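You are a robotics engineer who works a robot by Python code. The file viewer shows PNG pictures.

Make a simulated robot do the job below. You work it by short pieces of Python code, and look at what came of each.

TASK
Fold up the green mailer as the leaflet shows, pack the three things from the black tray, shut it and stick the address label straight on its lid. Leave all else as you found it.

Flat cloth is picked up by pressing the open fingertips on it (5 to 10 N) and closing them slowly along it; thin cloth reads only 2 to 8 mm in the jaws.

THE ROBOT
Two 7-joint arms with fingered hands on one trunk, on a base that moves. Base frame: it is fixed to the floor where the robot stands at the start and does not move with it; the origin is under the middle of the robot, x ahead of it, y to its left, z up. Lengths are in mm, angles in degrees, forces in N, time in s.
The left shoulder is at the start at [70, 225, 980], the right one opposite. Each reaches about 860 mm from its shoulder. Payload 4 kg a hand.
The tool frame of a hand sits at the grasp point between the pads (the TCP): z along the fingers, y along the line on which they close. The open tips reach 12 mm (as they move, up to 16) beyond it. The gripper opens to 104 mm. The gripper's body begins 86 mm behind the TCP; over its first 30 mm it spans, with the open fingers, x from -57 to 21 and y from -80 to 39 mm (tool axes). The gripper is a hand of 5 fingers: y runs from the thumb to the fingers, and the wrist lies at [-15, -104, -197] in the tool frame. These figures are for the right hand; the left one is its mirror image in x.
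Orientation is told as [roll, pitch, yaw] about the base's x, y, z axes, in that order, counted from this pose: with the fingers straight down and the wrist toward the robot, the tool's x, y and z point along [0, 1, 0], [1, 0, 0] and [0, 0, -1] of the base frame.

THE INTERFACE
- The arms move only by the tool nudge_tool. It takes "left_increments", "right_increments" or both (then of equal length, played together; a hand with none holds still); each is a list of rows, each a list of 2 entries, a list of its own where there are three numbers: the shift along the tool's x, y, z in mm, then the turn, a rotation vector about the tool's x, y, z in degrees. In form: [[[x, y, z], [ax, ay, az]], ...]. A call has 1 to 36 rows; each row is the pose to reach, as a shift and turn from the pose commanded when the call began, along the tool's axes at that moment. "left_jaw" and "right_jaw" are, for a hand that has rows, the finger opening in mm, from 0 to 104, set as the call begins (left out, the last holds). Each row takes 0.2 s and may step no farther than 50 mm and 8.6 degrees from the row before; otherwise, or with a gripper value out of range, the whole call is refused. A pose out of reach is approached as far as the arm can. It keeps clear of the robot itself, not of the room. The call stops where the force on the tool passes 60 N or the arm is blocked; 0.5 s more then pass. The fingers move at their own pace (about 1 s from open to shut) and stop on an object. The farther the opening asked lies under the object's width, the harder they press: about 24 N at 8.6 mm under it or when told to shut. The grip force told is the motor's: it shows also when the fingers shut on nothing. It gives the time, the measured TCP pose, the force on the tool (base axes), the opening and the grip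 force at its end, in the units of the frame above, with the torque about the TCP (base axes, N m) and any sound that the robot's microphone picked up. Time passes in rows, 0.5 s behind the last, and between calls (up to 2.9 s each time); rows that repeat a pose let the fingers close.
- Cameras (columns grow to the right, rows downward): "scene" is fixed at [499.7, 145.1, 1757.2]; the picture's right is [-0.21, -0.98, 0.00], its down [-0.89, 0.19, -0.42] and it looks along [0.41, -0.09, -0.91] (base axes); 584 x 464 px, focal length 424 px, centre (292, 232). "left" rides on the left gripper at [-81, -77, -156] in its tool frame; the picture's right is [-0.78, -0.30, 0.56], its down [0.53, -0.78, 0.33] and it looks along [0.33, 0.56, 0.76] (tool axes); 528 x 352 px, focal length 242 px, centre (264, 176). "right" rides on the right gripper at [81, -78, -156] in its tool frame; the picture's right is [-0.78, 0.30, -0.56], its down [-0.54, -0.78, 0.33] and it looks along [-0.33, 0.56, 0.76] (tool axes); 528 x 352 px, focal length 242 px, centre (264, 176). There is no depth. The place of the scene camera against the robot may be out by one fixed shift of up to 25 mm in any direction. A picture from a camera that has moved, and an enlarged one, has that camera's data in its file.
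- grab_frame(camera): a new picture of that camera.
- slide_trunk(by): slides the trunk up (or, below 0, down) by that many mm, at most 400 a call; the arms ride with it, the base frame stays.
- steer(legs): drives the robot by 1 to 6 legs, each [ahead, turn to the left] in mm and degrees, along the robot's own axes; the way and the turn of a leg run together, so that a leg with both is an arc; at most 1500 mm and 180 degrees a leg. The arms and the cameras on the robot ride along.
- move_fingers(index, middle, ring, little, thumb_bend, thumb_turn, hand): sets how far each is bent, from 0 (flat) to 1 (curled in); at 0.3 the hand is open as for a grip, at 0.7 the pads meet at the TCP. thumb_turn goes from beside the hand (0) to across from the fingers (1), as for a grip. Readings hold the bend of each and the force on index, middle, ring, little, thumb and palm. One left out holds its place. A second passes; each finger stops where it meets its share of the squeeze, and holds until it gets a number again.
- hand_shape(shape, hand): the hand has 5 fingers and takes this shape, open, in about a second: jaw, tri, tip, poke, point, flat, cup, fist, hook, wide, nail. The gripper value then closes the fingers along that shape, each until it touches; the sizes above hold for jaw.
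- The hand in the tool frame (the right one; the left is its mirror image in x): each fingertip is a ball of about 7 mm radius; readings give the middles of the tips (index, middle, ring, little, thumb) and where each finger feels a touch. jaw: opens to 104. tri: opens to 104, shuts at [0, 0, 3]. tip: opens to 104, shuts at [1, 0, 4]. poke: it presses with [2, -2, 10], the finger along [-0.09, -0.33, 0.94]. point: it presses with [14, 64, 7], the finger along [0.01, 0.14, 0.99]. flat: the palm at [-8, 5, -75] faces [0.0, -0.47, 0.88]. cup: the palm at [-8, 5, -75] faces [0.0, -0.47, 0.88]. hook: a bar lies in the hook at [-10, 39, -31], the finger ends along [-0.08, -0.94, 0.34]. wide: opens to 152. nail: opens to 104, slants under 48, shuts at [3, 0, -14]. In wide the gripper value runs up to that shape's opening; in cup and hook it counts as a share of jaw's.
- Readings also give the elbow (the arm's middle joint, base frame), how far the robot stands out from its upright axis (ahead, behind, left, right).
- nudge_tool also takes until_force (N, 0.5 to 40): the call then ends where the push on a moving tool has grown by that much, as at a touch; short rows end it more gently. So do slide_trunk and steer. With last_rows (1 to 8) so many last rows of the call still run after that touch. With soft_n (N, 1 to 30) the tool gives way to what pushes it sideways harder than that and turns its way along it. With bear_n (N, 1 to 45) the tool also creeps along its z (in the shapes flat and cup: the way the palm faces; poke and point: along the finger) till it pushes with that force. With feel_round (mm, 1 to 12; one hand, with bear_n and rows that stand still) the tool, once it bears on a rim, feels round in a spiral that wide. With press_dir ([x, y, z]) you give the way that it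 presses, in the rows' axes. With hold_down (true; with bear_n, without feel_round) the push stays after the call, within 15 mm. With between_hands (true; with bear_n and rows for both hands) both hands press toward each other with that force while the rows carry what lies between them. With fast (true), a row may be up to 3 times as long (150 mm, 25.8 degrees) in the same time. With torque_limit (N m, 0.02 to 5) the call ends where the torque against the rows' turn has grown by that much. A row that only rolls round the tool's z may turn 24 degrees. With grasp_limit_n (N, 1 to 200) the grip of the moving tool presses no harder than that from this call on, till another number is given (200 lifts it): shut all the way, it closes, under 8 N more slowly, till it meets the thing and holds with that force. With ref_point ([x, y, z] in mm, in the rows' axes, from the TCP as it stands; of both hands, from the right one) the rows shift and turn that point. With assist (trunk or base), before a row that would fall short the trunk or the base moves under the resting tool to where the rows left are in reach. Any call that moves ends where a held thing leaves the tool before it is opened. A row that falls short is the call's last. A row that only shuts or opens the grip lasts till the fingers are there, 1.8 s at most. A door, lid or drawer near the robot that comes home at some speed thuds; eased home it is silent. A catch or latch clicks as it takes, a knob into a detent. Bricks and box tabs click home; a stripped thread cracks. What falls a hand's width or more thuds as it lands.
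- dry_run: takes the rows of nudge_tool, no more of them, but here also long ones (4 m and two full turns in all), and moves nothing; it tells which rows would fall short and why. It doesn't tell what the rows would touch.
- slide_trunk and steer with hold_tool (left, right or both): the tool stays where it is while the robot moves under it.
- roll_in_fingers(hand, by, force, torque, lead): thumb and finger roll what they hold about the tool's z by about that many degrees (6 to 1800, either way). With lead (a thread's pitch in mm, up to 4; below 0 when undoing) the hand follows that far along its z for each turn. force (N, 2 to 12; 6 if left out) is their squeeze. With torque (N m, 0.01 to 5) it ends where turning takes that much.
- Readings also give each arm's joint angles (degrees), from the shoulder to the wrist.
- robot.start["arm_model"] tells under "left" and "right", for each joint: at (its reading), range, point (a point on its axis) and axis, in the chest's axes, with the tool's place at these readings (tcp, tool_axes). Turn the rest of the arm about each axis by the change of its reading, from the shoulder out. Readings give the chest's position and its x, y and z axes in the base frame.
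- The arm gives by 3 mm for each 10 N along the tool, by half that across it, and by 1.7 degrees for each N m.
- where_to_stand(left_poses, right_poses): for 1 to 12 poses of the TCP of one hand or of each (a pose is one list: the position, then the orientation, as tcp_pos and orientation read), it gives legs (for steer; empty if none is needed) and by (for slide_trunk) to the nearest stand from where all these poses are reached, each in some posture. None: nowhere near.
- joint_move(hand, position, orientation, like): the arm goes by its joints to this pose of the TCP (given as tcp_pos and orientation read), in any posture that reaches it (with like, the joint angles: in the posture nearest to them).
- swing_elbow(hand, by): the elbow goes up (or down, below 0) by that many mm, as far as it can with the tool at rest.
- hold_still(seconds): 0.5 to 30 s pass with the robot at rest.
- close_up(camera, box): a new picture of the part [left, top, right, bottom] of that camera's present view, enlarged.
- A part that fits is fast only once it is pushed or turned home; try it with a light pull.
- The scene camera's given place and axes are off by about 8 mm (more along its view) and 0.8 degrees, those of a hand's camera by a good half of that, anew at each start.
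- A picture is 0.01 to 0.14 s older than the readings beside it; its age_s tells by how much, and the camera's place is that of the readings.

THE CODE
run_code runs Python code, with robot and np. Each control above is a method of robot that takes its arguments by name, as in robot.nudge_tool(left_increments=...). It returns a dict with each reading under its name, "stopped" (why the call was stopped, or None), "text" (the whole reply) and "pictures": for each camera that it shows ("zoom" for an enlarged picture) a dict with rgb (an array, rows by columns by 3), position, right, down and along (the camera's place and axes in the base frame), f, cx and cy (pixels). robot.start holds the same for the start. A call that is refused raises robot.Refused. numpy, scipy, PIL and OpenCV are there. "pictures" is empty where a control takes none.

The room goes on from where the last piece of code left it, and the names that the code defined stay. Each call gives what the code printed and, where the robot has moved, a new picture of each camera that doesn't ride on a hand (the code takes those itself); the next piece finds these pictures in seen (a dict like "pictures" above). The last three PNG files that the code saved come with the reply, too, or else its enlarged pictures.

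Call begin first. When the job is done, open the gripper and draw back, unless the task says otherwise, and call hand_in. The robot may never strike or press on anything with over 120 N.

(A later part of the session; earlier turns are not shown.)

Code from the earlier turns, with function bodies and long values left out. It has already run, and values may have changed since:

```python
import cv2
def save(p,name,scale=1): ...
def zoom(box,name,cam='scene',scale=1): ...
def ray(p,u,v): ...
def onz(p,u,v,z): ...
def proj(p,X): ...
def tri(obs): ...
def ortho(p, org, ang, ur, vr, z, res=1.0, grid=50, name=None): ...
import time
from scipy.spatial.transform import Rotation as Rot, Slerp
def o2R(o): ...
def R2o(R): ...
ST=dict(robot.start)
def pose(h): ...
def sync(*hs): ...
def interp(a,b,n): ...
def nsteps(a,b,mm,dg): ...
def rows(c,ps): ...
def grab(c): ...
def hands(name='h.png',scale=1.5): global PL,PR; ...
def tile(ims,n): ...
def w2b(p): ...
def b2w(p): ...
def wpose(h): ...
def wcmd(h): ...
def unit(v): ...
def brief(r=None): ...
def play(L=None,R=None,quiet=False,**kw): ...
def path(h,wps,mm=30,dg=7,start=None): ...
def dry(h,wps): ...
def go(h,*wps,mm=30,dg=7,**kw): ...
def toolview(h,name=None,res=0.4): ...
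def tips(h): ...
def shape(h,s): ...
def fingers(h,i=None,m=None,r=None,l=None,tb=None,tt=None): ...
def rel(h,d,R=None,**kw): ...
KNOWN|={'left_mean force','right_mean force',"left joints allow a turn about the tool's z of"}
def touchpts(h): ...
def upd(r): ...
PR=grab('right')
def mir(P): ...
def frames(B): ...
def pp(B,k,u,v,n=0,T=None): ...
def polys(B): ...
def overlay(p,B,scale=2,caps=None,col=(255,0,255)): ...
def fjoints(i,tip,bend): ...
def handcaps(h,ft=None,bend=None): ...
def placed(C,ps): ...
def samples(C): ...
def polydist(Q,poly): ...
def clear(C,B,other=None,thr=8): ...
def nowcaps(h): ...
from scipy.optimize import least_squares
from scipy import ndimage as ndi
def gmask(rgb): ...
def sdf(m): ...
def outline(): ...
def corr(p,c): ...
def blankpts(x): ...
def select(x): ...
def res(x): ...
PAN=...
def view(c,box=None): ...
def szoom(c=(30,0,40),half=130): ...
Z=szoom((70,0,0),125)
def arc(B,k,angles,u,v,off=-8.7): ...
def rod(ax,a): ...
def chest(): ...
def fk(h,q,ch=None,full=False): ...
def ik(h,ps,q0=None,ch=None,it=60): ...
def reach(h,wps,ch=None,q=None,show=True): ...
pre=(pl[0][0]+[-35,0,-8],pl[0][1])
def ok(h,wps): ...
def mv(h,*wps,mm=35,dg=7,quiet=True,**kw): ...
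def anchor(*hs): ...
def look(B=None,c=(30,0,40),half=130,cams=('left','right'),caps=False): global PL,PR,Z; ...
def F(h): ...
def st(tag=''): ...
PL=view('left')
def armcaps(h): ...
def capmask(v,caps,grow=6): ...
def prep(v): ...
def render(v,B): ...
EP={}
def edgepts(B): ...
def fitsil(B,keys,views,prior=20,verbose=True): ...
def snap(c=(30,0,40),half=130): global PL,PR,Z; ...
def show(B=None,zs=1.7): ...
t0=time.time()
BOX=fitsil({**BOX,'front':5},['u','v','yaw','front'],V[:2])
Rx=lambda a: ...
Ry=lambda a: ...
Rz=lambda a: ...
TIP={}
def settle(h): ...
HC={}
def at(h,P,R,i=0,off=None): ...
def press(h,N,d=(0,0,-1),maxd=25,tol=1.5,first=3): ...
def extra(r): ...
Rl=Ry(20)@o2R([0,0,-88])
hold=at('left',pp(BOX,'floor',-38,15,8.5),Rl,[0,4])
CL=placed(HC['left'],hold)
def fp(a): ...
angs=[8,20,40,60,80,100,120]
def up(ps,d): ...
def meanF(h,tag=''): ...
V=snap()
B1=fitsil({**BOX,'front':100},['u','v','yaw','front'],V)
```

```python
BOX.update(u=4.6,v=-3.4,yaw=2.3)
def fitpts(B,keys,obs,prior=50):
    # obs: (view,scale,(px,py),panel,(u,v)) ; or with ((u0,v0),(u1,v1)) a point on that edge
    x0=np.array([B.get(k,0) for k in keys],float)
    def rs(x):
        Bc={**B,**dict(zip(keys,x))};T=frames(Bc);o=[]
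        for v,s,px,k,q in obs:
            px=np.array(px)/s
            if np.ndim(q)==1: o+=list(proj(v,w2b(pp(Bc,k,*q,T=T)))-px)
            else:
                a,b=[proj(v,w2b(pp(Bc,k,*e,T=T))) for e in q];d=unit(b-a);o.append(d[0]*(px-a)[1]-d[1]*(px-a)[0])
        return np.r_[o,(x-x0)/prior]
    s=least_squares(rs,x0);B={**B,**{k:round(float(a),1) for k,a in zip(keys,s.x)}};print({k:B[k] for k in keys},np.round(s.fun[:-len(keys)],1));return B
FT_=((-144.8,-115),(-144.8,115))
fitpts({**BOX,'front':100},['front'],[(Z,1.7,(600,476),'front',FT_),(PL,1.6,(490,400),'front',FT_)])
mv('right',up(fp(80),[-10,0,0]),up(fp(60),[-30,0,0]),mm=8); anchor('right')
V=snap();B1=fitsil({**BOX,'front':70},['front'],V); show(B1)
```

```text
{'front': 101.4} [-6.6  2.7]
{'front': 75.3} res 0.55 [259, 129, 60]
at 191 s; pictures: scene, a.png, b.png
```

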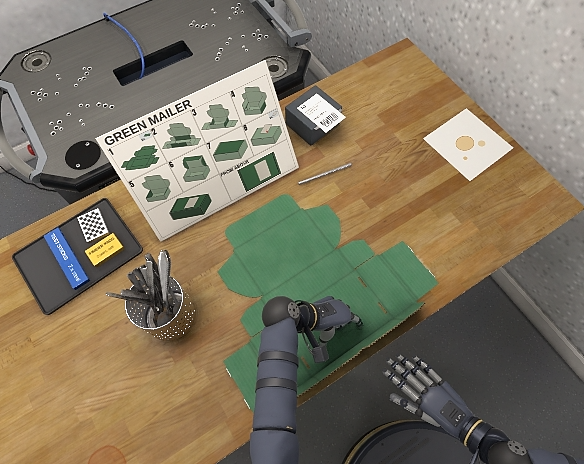

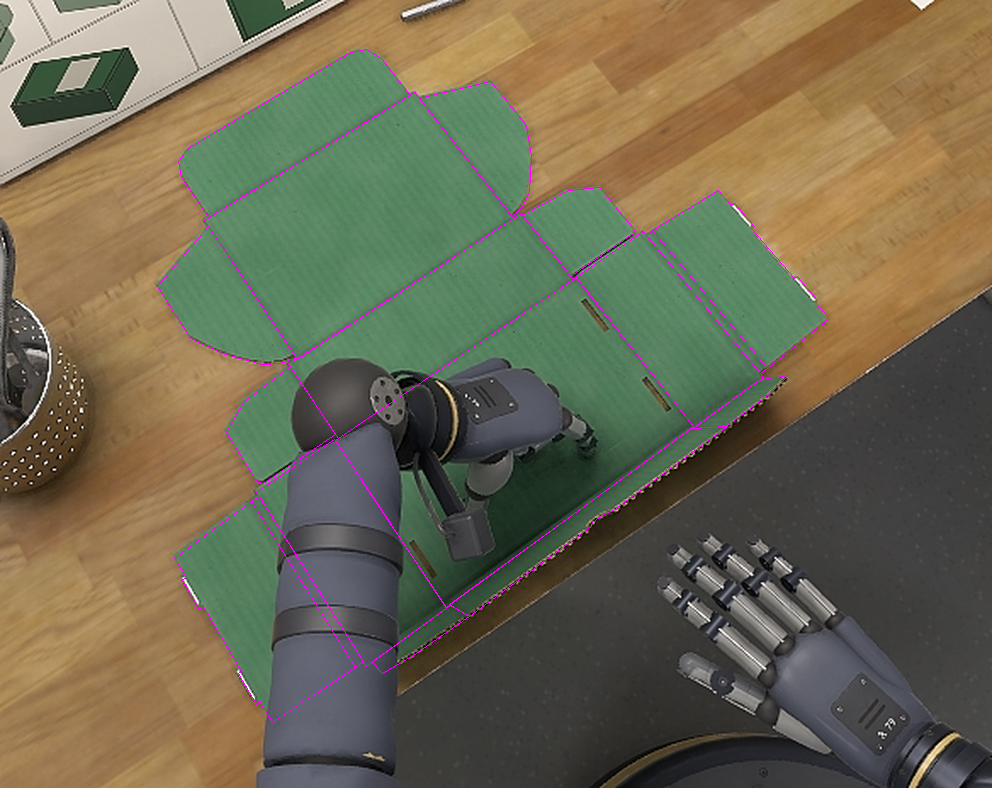

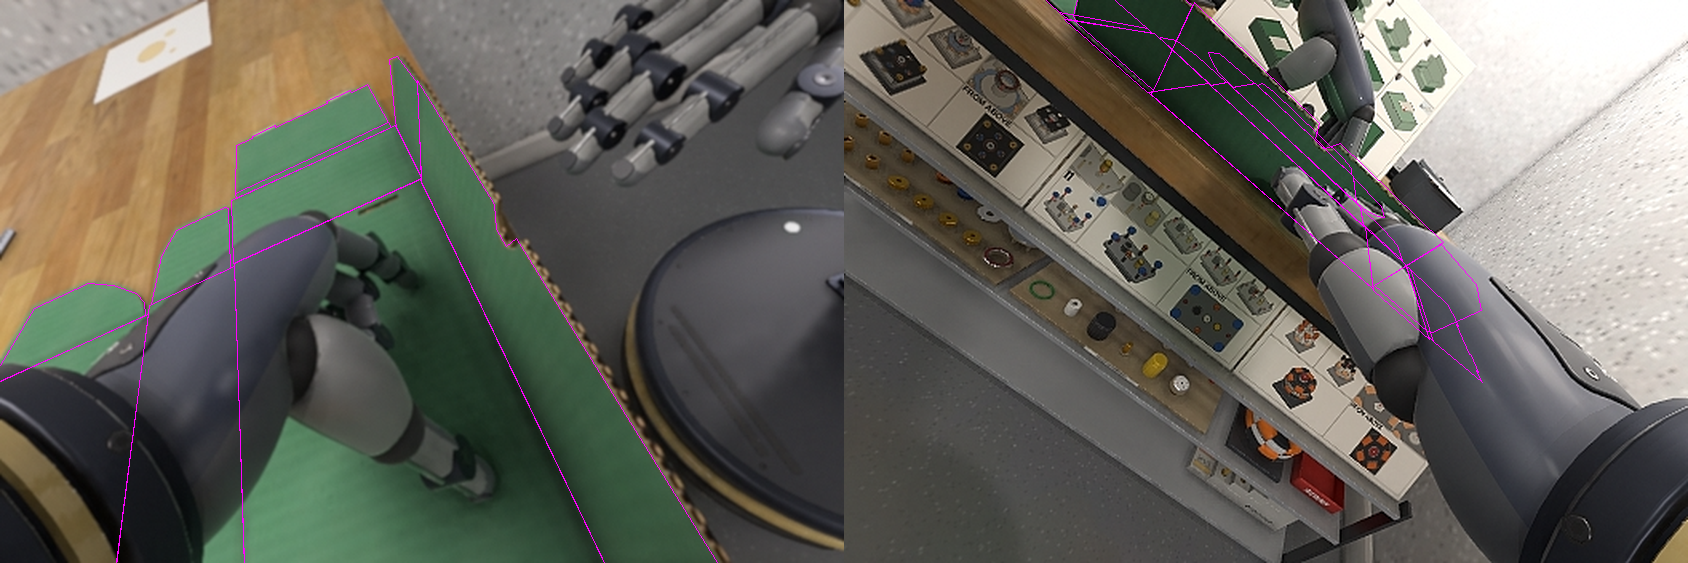

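```python
BOX['front']=75.3
rel('left',[0,0,90],quiet=True); 
mv('right',(np.array([-110,-230,130.]),o2R([0,-10,35])))
mv('left',(np.array([-60,130,170.]),o2R([0,-10,-60])))
r=upd(robot.steer(legs=[[80,0]])); r=upd(robot.slide_trunk(by=-40)); shape('left','flat'); fingers('left',0.04,0.04,0.04,0.04); settle('left'); settle('right'); sync(); brief(); print(chest()[0],TIP)
V=snap(); 
for v in V: fitsil(BOX,['u','v','yaw'],[v])
show(BOX)
Rq=o2R([0,-24,65])
for P in ([215,-200,10],[215,-140,10],[215,-75,10]):
    q=at('right',P,Rq,1); reach('right',[q]); print(clear(placed(HC['right'],q),{**BOX,'pitch':-12,'z':17,'front':62,'back':-5,'lid':-3},thr=15))
```

```text
L p=[ 21.3 128.9 128.5] o=[  0.2  -9.8 -59.9] F=[-0.2  0.5  1.2] ff=[0.0, 0.0, 0.0, 0.0, 0.0, 0.0] w=39.0 q=[ 47  56 -57 113  77 -49 -13]
R p=[ -31.  -230.    89.9] o=[  0.2 -10.4  34.7] F=[ 0.6 -0.3  0. ] ff=[0.0, 0.0, 0.1, 0.0, 0.0, 0.0] w=38.5 q=[ 17  68 -38 127  48 -41  19]
[-476.39   -6.47  412.5 ] {'left': array([[-10.8,  92.5, -20.1],
       [ 11.2, 100.2, -15.4],
       [ 32.1,  94. , -18.7],
       [ 53.8,  72.6, -33.7],
       [-40.6,  57.1, -47.1]]), 'right': array([[ 10.9,  93.3, -19.6],
       [-11.3, 101. , -13.4],
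       [-31.6,  94.1, -19.6],
       [-54.2,  73.5, -34. ],
       [ 39.9,  57.6, -47.9]])}
{'u': 5.7, 'v': -2.7, 'yaw': 2.1} res 0.24 [218]
{'u': 4.4, 'v': -2.5, 'yaw': 2.2} res 0.45 [170]
{'u': 6.8, 'v': -2.8, 'yaw': 2.2} res 0.61 [201]
r [  53   20  -21   10   97  -73 -110] err 0.3 margin 8(j4) elbow [-148. -342.  242.]
[('table', 'mid3', 3.0)]
r [ 43  20 -25  33  98 -65 -96] err 0.0 margin 31(j4) elbow [-183. -342.  198.]
[('beR', 'th2', 5.1), ('wingR', 'mid2', 13.6), ('table', 'mid3', 3.0)]
r [ 41  18 -30  42  97 -58 -88] err 0.0 margin 40(j4) elbow [-190. -326.  184.]
[('back', 'th3', 6.5), ('lid', 'idx1', 5.5), ('beR', 'th1', -10.4), ('wingR', 'mid1', -8.0), ('table', 'mid3', 3.0)]
at 204 s; pictures: scene, a.png, b.png
```

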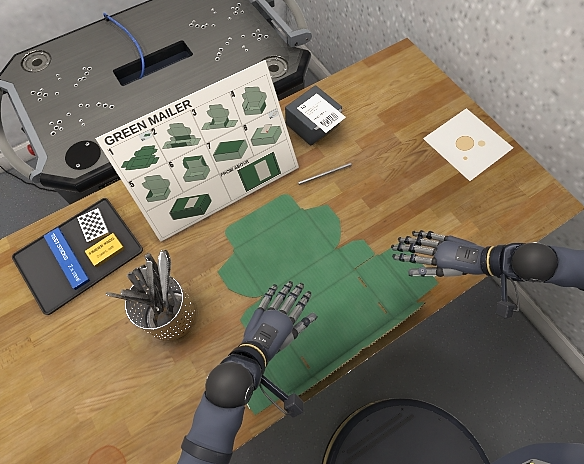

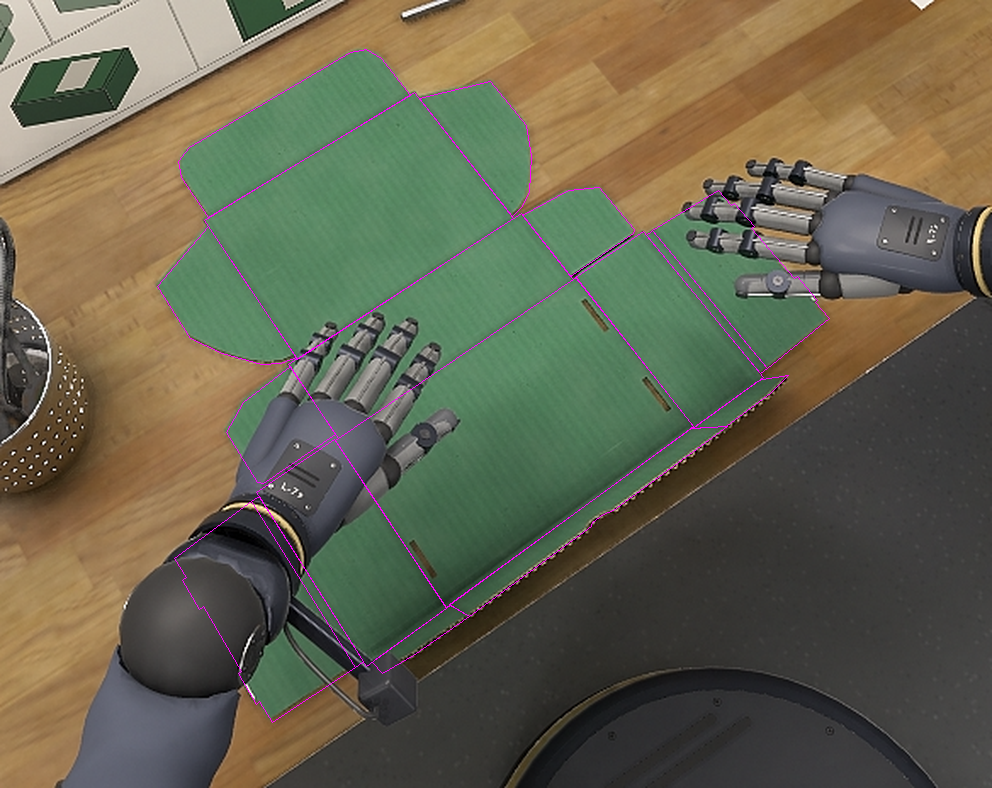

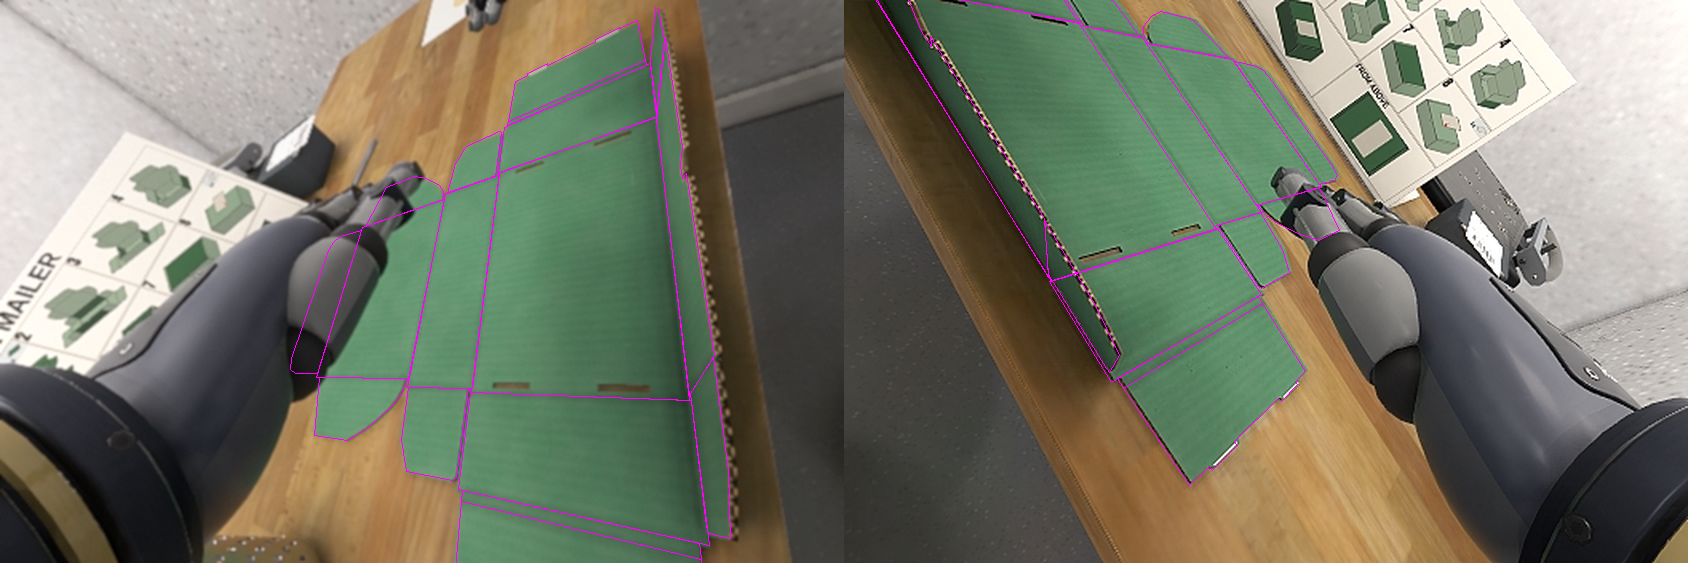

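```python
BOX.update(u=5.5,v=-2.7,yaw=2.2)
r=upd(robot.slide_trunk(by=-40)); anchor()
Rq=o2R([0,-24,72])
wait=at('right',[232,-192,11],Rq,1); ins=at('right',[238,-118,11],Rq,1)
reach('right',[up(wait,[0,0,80]),wait,ins])
Bt={**BOX,'pitch':-12,'z':17,'front':62,'back':-5,'lid':-3}
print(clear(placed(HC['right'],wait),BOX,thr=15),clear(placed(HC['right'],ins),Bt,thr=15))
print(ok('right',[up(wait,[0,0,80]),wait,ins]))
Rp=o2R([0,-32,-60])
cpt=np.array([11,78,-22.])  # pad side of the middle finger near its last joint
def edgepose(a,dz=0): return at('left',pp({**BOX,'front':a},'front',-144.8,35,0)+[0,0,dz],Rp,off=cpt)
for a in (75,62,50): print(a,clear(placed(HC['left'],edgepose(a,4)),{**BOX,'front':a},thr=15))
reach('left',[edgepose(75,50),edgepose(75),edgepose(50)]); print(ok('left',[edgepose(75,50),edgepose(75),edgepose(50)]))
print([(n,np.round(a),np.round(b)) for n,a,b,r_ in HC['left'] if n[:3] in('mid','idx','rng')])
```

```text
r [ 60  25 -30  25 100 -81 -94] err 0.0 margin 23(j4) elbow [-141. -368.  234.]
r [  60   19  -19    7   90  -77 -110] err 20.2 margin 5(j4) elbow [-128. -337.  233.]
r [  61   12  -14    7   84  -74 -107] err 6.7 margin 5(j4) elbow [-119. -302.  230.]
[('table', 'mid3', 4.0)] [('wingR', 'rng1', 1.6), ('table', 'mid3', 4.0)]
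DRY right right hand would fall short: row 2, 3 (row 2: the arm is stretched; short by 50.0 mm and 0.0 degrees; the last pose is in reach with the trunk moved by -50.0 mm; with assist the robot looks for a place from which the rows are in reach)
False
75 [('front', 'mid3', 6.0), ('feL', 'palm', 8.7)]
62 [('front', 'mid3', 6.0), ('feL', 'palm', 8.7)]
50 [('front', 'mid3', 6.0), ('feL', 'palm', 8.7)]
l [  9  65 -50 135  37 -15   8] err 0.0 margin 9(j4) elbow [-365.  509.  222.]
l [  8  62 -55 128  35  -8   4] err 0.0 margin 16(j4) elbow [-366.  500.  204.]
l [ -1  61 -51 129  30  -7   4] err 0.0 margin 15(j4) elbow [-392.  498.  197.]
True
[('idx1', array([ -6.,  30., -82.]), array([ -9.,  66., -55.])), ('idx2', array([ -9.,  66., -55.]), array([-11.,  81., -34.])), ('idx3', array([-11.,  81., -34.]), array([-11.,  92., -20.])), ('mid1', array([ 11.,  32., -84.]), array([ 11.,  72., -54.])), ('mid2', array([ 11.,  72., -54.]), array([ 11.,  88., -30.])), ('mid3', array([ 11.,  88., -30.]), array([ 11., 100., -15.])), ('rng1', array([ 27.,  29., -82.]), array([ 30.,  67., -55.])), ('rng2', array([ 30.,  67., -55.]), array([ 32.,  82., -33.])), ('rng3', array([ 32.,  82., -33.]), array([ 32.,  94., -19.]))]
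at 206 s; pictures: scene
```

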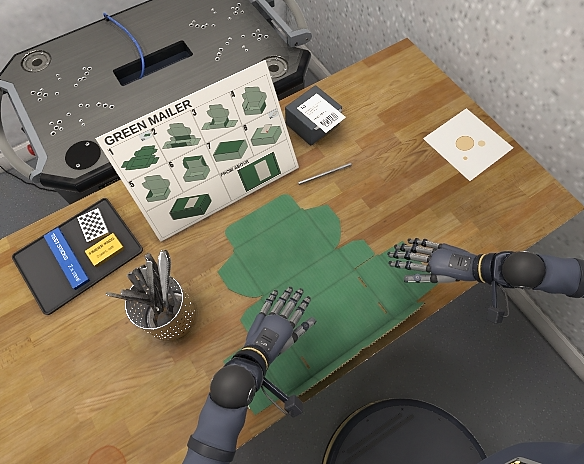

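```python
mv('right',up(wcmd('right'),[20,-40,90])); mv('left',up(wcmd('left'),[0,-30,70]))
r=upd(robot.steer(legs=[[0,22]])); anchor(); brief(r); print(chest()[0])
reach('right',[up(wait,[0,0,80]),wait,ins]); print(ok('right',[up(wait,[0,0,80]),wait,ins]))
Rp=o2R([0,-27,-40]); cpt=np.array([11,80,-24.])
def edgepose(a,dz=0): return at('left',pp({**BOX,'front':a},'front',-144.8,20,0)+[0,0,dz],Rp,off=cpt)
for a in (75,62,50): print(a,clear(placed(HC['left'],edgepose(a,0)),{**BOX,'front':a},thr=15))
reach('left',[edgepose(75,50),edgepose(75),edgepose(50)]); print(ok('left',[edgepose(75,50),edgepose(75),edgepose(50)]))
```

```text
L p=[-50.5 273.1 159.6] o=[  0.2  -9.8 -38.6] F=[-0.2 -0.  -0.1] ff=[0.0, 0.1, 0.1, 0.0, 0.1, 0.0] w=39.0 q=[ 56  52 -55 116  77 -58  -4]
R p=[ 53.2 -83.6 139. ] o=[  0.2 -10.2  55.9] F=[ 0.6 -0.3  0. ] ff=[0.0, 0.0, 0.0, 0.1, 0.1, 0.0] w=38.5 q=[ 28  78 -33 126  71 -45   9]
[-477.34   -6.13  371.5 ]
r [ 22  52   0  57 108 -78 -84] err 0.0 margin 37(j6) elbow [-153. -403.  191.]
r [ 26  44   2  41 101 -80 -97] err 0.0 margin 35(j6) elbow [-137. -364.  168.]
r [ 24  38   2  52  95 -74 -88] err 0.0 margin 41(j6) elbow [-145. -341.  144.]
True
75 [('front', 'idx3', -1.0)]
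62 [('front', 'idx3', -1.0)]
50 [('front', 'idx3', -1.0)]
l [ 22  32 -66 133  13 -48  23] err 0.0 margin 11(j4) elbow [-440.  420.  106.]
l [ 16  32 -66 127  10 -39  20] err 0.0 margin 17(j4) elbow [-465.  412.   97.]
l [ 10  34 -65 128   6 -37  19] err 0.0 margin 16(j4) elbow [-498.  408.   94.]
True
at 210 s; pictures: scene
```

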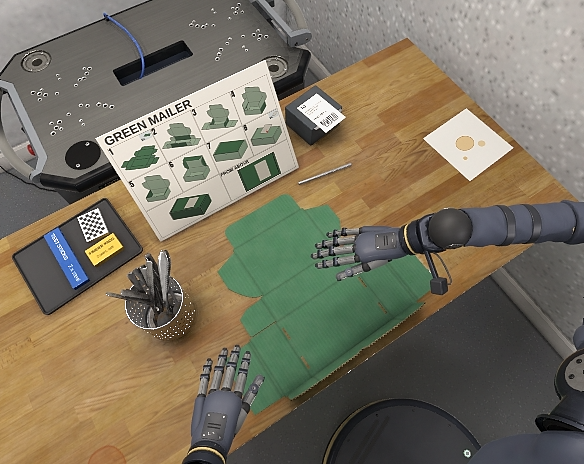

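```python
cpt=np.array([11,70,-33.])
mv('right',up(wait,[0,0,80]),up(wait,[0,0,15])); anchor('right'); mv('right',wait,mm=8)
mv('left',edgepose(75,60),edgepose(75,14)); anchor('left')
r=rel('left',[0,0,-25],mm=1.5,until_force=1.5); p0=wcmd('left'); print(p0[0]-edgepose(75)[0])
for a in (68,61,54):
    d=pp({**BOX,'front':a},'front',-144.8,20)-pp({**BOX,'front':75},'front',-144.8,20)
    mv('left',up(p0,d),mm=2); meanF('left',a)
V=snap((80,-30,30)); show(BOX)
```

```text
STOPPED: stopped in row 17 (left hand): the force on the tool changed by as much as was asked; the commanded pose now lies on the row's line, as far along as the tool got
L p=[-132.    36.    -0.6] o=[  0.1 -27.3 -40.2] F=[-0.9  0.2  1.4] ff=[2.7, 0.0, 0.0, 0.1, 0.1, 0.0] w=38.8 q=[ 18  31 -68 123   9 -37  21]
R p=[ 193.2 -272.8  -44.4] o=[ -0.1 -24.   72.1] F=[-0.3 -0.3 -0.4] ff=[0.0, 0.0, 0.0, 0.0, 0.1, 0.1] w=38.5 q=[  29   54  -27   41  128  -71 -101]
[-1.16  0.22 -9.43]
68 | L F [0.3 0.  0.8] [1.6, 0.1, 0.1, 0.0, 0.0, 0.1] | R F [ 0.3 -0.  -0.1] [0.0, 0.0, 0.0, 0.0, 0.0, 0.1]
61 | L F [-0.1  0.   2.2] [2.7, 0.0, 0.0, 0.0, 0.0, 0.1] | R F [ 0.1 -0.1 -0.1] [0.0, 0.1, 0.0, 0.0, 0.0, 0.1]
54 | L F [-0.2 -0.3  1.8] [2.2, 0.0, 0.0, 0.0, 0.0, 0.1] | R F [-0.   0.1 -0. ] [0.2, 0.0, 0.0, 0.0, 0.0, 0.1]
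at 230 s; pictures: scene, a.png, b.png
```

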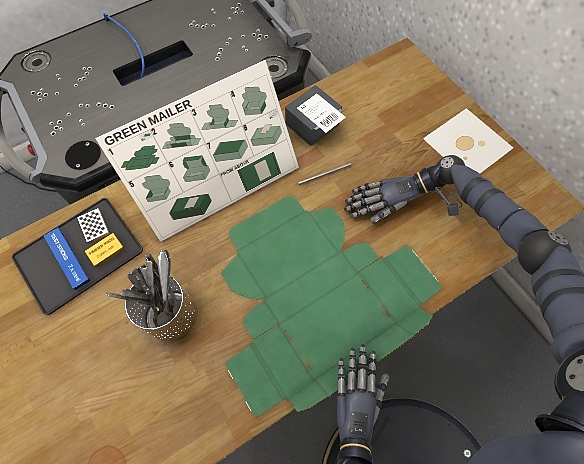

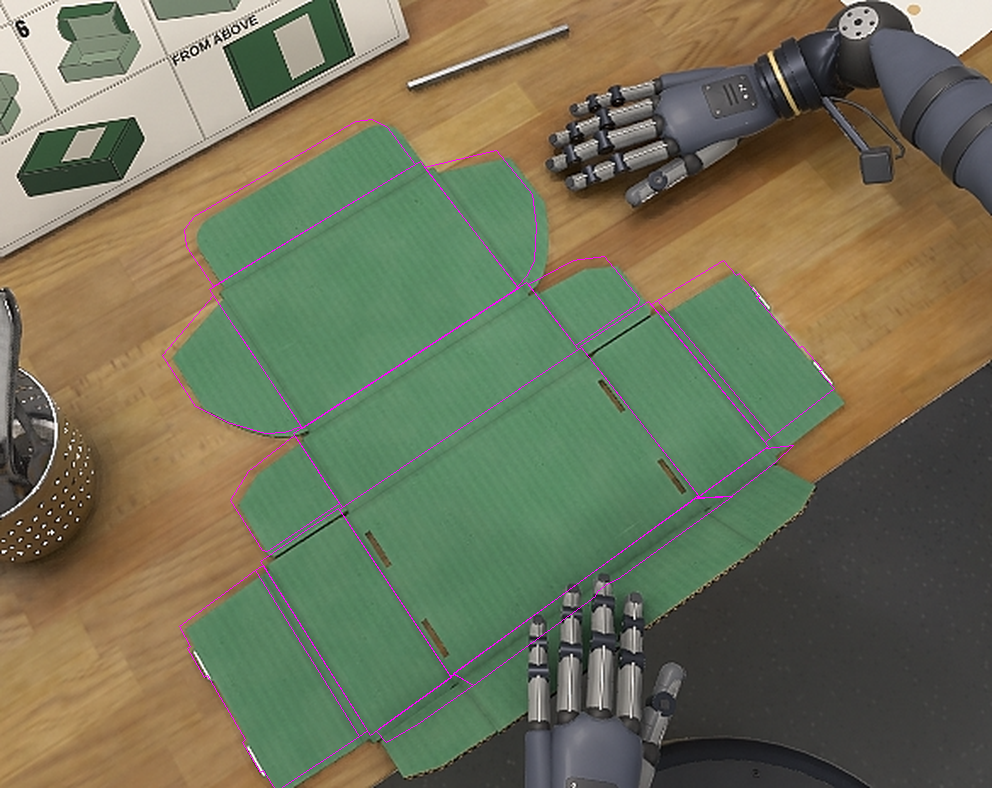

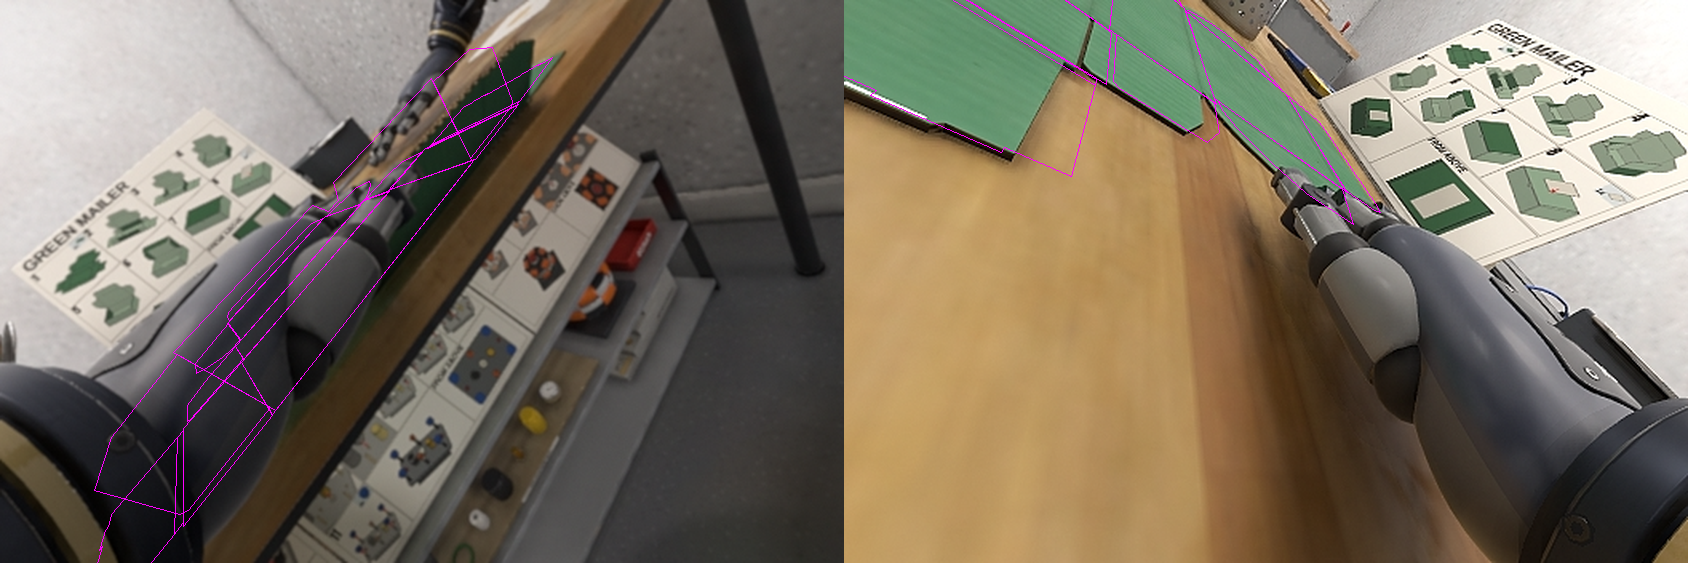

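```python
B1=fitsil({**BOX,'front':50,'u':-3},['u','v','yaw','front'],V)
ims=[]
for a in (40,30,20):
    d=pp({**BOX,'front':a},'front',-144.8,20)-pp({**BOX,'front':50},'front',-144.8,20)
    if a==40: p1=wcmd('left')
    mv('left',up(p1,d*[0.8,0,1]),mm=2); meanF('left',a); ims.append(view('right')['rgb'])
V=snap((80,-30,30)); show(B1); save(tile(ims,3),'c.png')
```

```text
{'u': -3.8, 'v': -3.8, 'yaw': 1.2, 'front': 50.5} res 0.45 [280, 77, 112]
40 | L F [-0.1 -0.3  1.4] [1.7, 0.0, 0.1, 0.0, 0.0, 0.0] | R F [-0.2  0.  -0.2] [0.0, 0.1, 0.1, 0.0, 0.0, 0.0]
30 | L F [ 0.2 -0.5  1.2] [0.6, 0.0, 0.0, 0.0, 0.1, 0.0] | R F [-0.  -0.1 -0.1] [0.1, 0.1, 0.0, 0.0, 0.0, 0.0]
20 | L F [ 0.1 -0.3  2.4] [1.4, 0.1, 0.1, 0.1, 0.0, 0.0] | R F [ 0.1 -0.1  0. ] [0.0, 0.0, 0.0, 0.0, 0.1, 0.1]
at 241 s; pictures: scene, a.png, b.png, c.png
```

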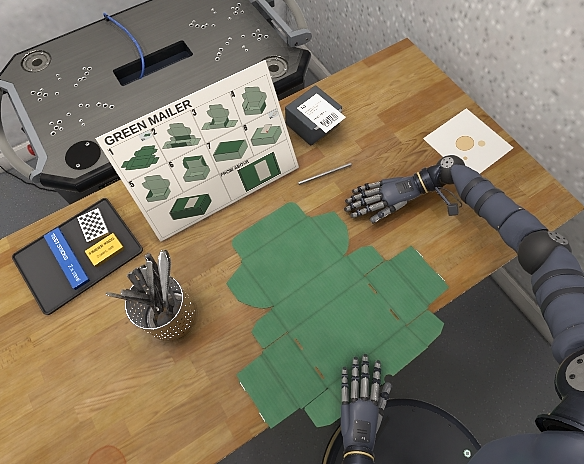

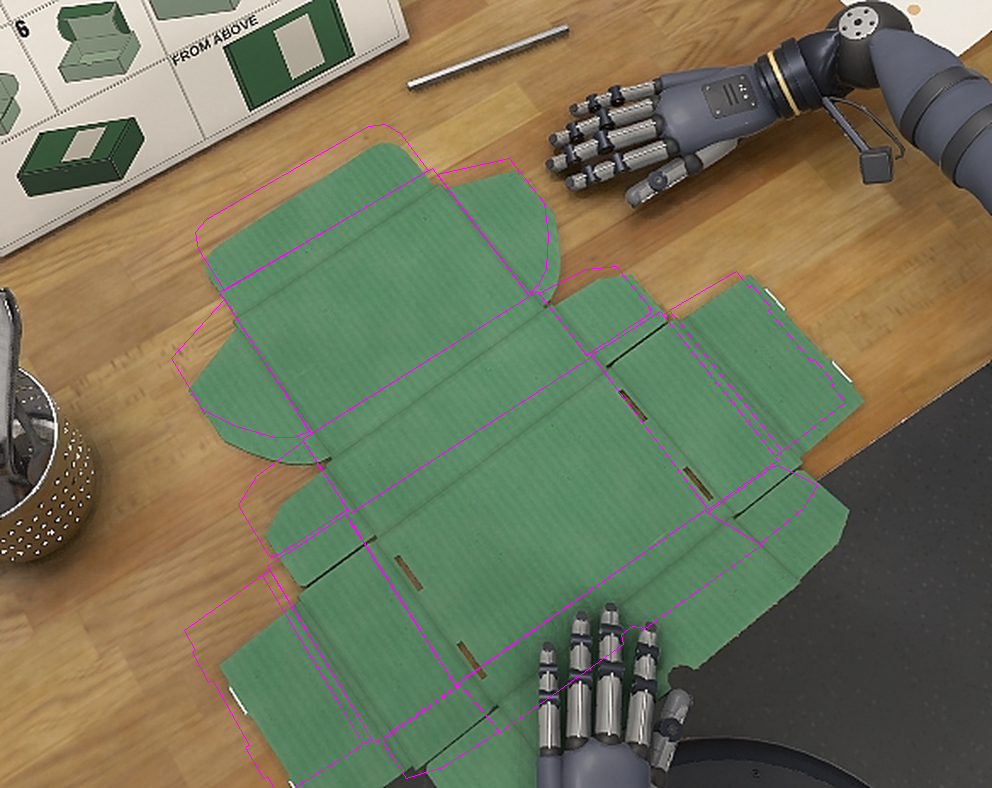

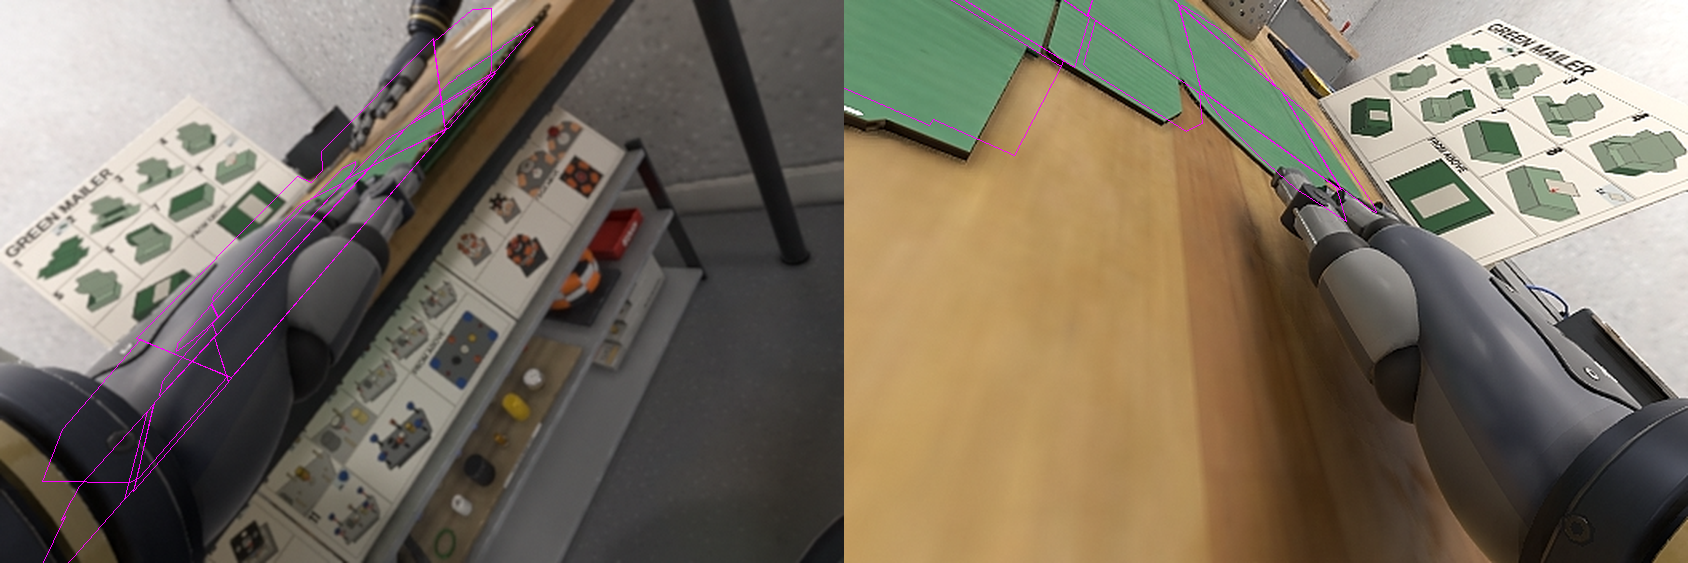

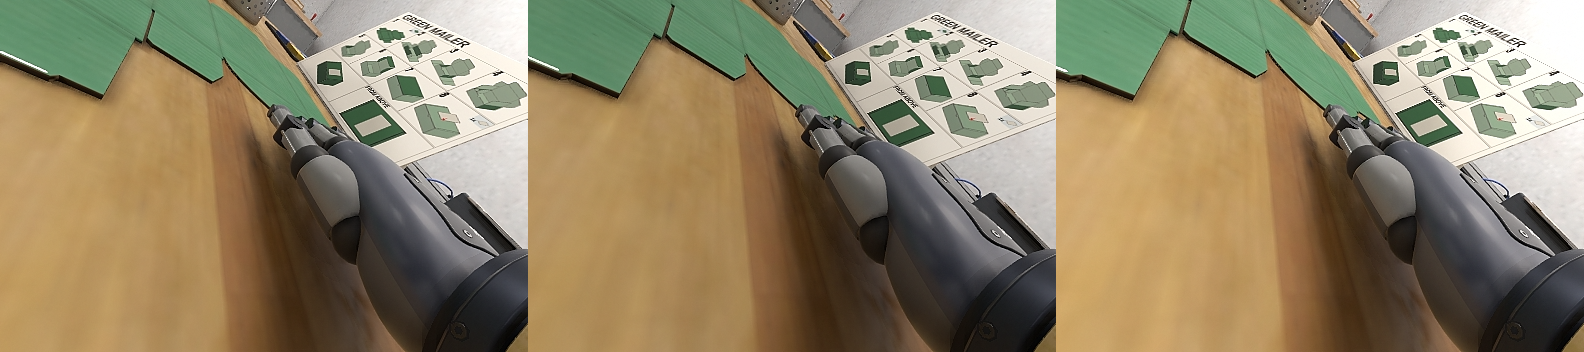

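```python
mv('left',up(wcmd('left'),[10,0,50]),mm=8); mv('left',(np.array([-60,120,170.]),o2R([0,0,-55]))); shape('left','tip'); settle('left'); sync('left')
V=snap((50,-30,30)); BOX=fitsil({**BOX,'u':-28,'v':-12,'yaw':4,'front':40},['u','v','yaw','front'],V); show(BOX)
```

```text
{'u': -25.7, 'v': -15.4, 'yaw': 4.2, 'front': 30.6} res 0.39 [250, 177, 111]
at 247 s; pictures: scene, a.png, b.png
```

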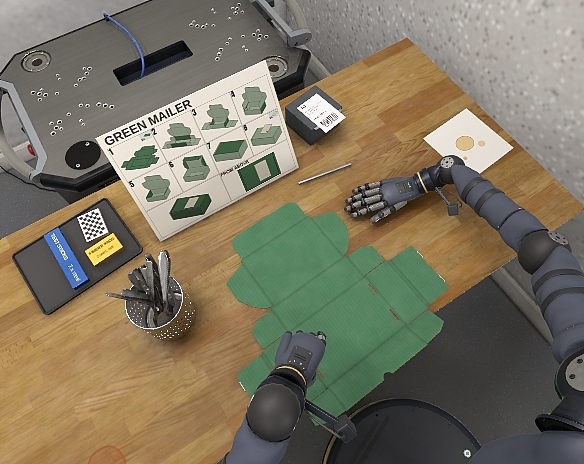

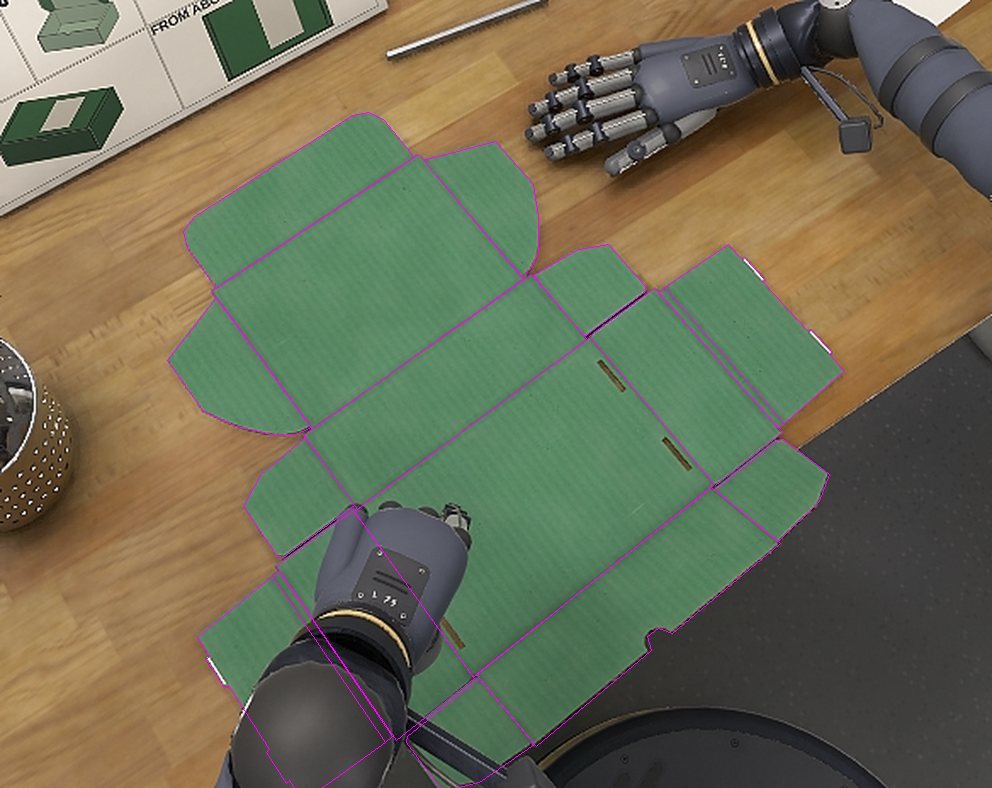

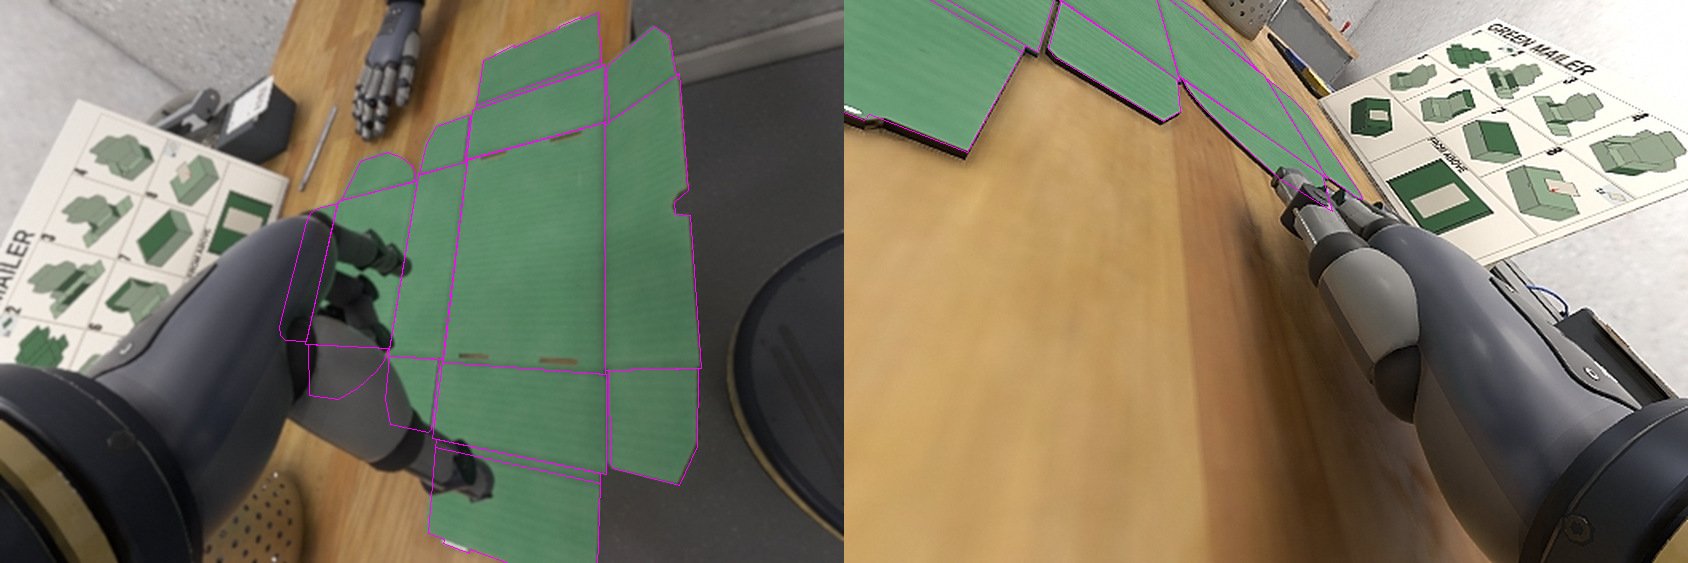

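```python
def boxT(B): return Rz(B['yaw']),np.array([B['u'],B['v'],0.])
def carry(ps,B0,B1):
    R0_,t0_=boxT(B0);R1,t1=boxT(B1);D=R1@R0_.T;return (t1+D@(ps[0]-t0_),D@ps[1])
Rl=Rz(BOX['yaw'])@o2R([0,0,-80])
hold=at('left',pp(BOX,'floor',10,0,8.5),Rl,[0,4])
mv('left',up(hold,[0,0,60]),up(hold,[0,0,12])); anchor('left'); press('left',6)
B1={**BOX,'u':-68,'v':0,'yaw':0.35}
mv('left',carry(wcmd('left'),BOX,B1),mm=5,dg=1); st()
rel('left',[0,0,40],quiet=True); anchor('left')
V=snap((0,-30,30)); BOX=fitsil(B1,['u','v','yaw','front'],V); show(BOX)
```

```text
press left 6.0 [4.7, 0.0, 0.0, 0.0, 1.4, 0.0]
 | L F [ 1.6 -0.3  4.4] [4.1, 0.0, 0.1, 0.0, 0.5, 0.0] | R F [-0.6 -0.5 -1. ] [0.1, 0.0, 0.0, 0.1, 0.0, 0.0]
{'u': -27.5, 'v': -14.8, 'yaw': 4.2, 'front': -20.5} res 0.51 [257, 95, 119]
at 263 s; pictures: scene, a.png, b.png
```

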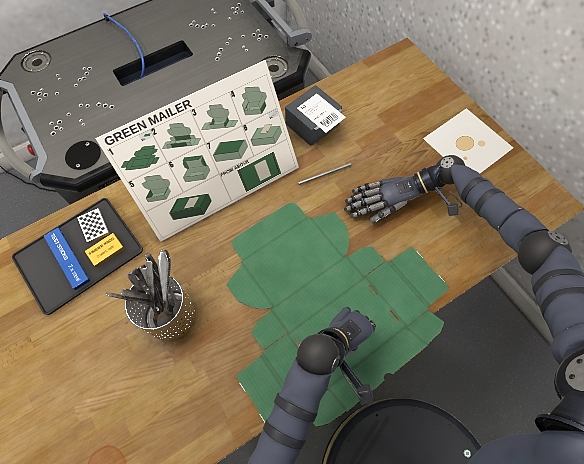

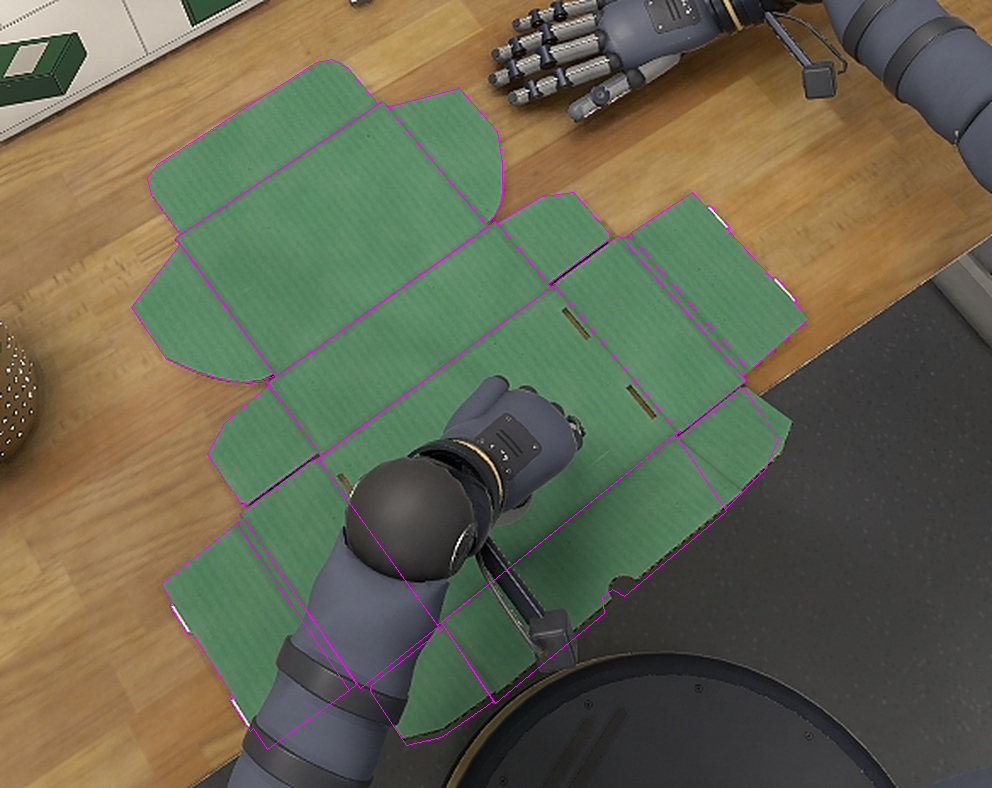

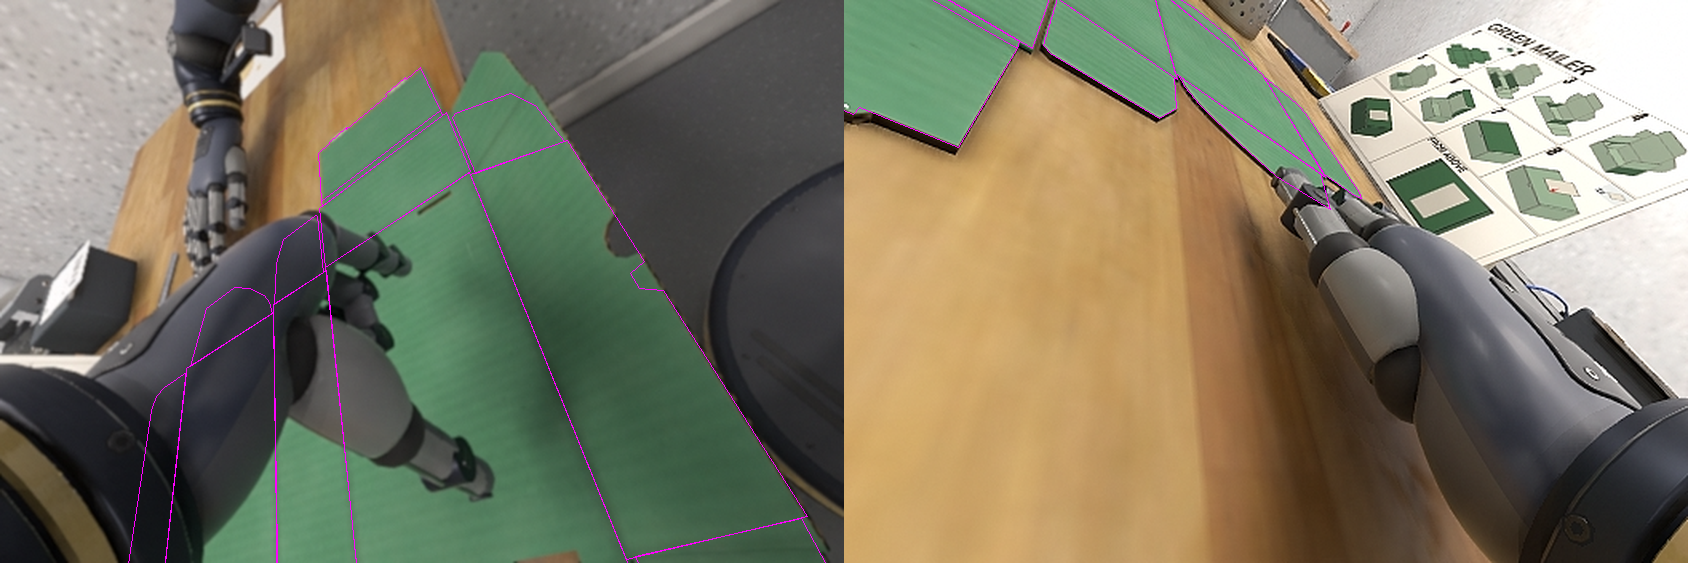

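```python
BOX['front']=30.6
rel('left',[0,0,25],quiet=True)
shape('left','jaw'); fingers('left',0.13,0.13,0.13,0.13,0.08,1.0); print(settle('left')); sync('left')
def level(h,R,i,j):
    # turn about tool x so that tips i and j are level
    d=TIP[h][i]-TIP[h][j]; a=np.degrees(np.arctan2(d[2],d[1])); return R@Rx(a)
Rl=level('left',Rz(BOX['yaw'])@o2R([0,0,-80]),1,4)
hold=at('left',pp(BOX,'floor',15,0,8.5),Rl,[1,4]); print(hold[0]+TIP['left']@Rl.T)
mv('left',up(hold,[0,0,40]),up(hold,[0,0,12])); anchor('left'); press('left',6); print(ST.get('left_touch'),ST['left_fingertips'])
B1={**BOX,'u':-68,'v':0,'yaw':0.35}
mv('left',carry(wcmd('left'),BOX,B1),mm=5,dg=1); st()
rel('left',[0,0,40],quiet=True); anchor('left')
V=snap((0,-30,30)); BOX=fitsil(B1,['u','v','yaw'],V); show(BOX)
```

```text
[[ -9.4  81.8 -10.2]
 [ 11.1  88.7  -3.7]
 [ 29.8  83.3 -10.6]
 [ 47.9  68.3 -27.5]
 [ -1.8 -76.6  -6. ]]
[[ -7.56 -90.65  14.3 ]
 [ 13.98 -92.22   7.7 ]
 [ 30.81 -82.49  14.67]
 [ 44.73 -63.74  31.78]
 [-39.06  64.82  12.3 ]]
   > stopped in row 2 (left hand): the held thing left the tool; the commanded pose is now the measured one
   > stopped in row 2 (left hand): the held thing left the tool; the commanded pose is now the measured one
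press left 4.1 [0.1, 3.4, 0.0, 0.1, 1.3, 0.2]
[None, [12.7, 87.2, 2.0], None, None, [10.5, -73.9, 0.1]] [[-9.4, 81.8, -10.2], [11.8, 87.2, -3.1], [29.8, 83.3, -10.6], [49.0, 67.6, -27.2], [11.8, -73.8, -6.1]]
   > stopped in row 9 (left hand): the held thing left the tool; the commanded pose is now the measured one
STOPPED: stopped in row 9 (left hand): the held thing left the tool; the commanded pose is now the measured one
L p=[-52.2  -0.5   1.6] o=[  0.5  -0.5 -79. ] F=[-1.2 -0.   3.6] ff=[0.0, 3.9, 0.0, 0.0, 0.1, 0.0] w=141.3 q=[ 52   8 -75  90  69 -63 -28]
R p=[ 193.1 -272.9  -44.1] o=[ -0.1 -24.   72.1] F=[ 0.8  0.5 -0.1] ff=[0.0, 0.0, 0.0, 0.0, 0.0, 0.0] w=38.5 q=[  29   54  -27   41  128  -71 -101]
Traceback (most recent call last):
  File "code35", line 12, in <module>
    mv('left',carry(wcmd('left'),BOX,B1),mm=5,dg=1); st()
    ~~^^^^^^^^^^^^^^^^^^^^^^^^^^^^^^^^^^^^^^^^^^^^^
  File "code22", line 10, in mv
    if r['stopped'] and 'until_force' not in kw: brief(r); raise RuntimeError('stopped')
                                                           ^^^^^^^^^^^^^^^^^^^^^^^^^^^^^
RuntimeError: stopped
at 283 s; pictures: scene
```

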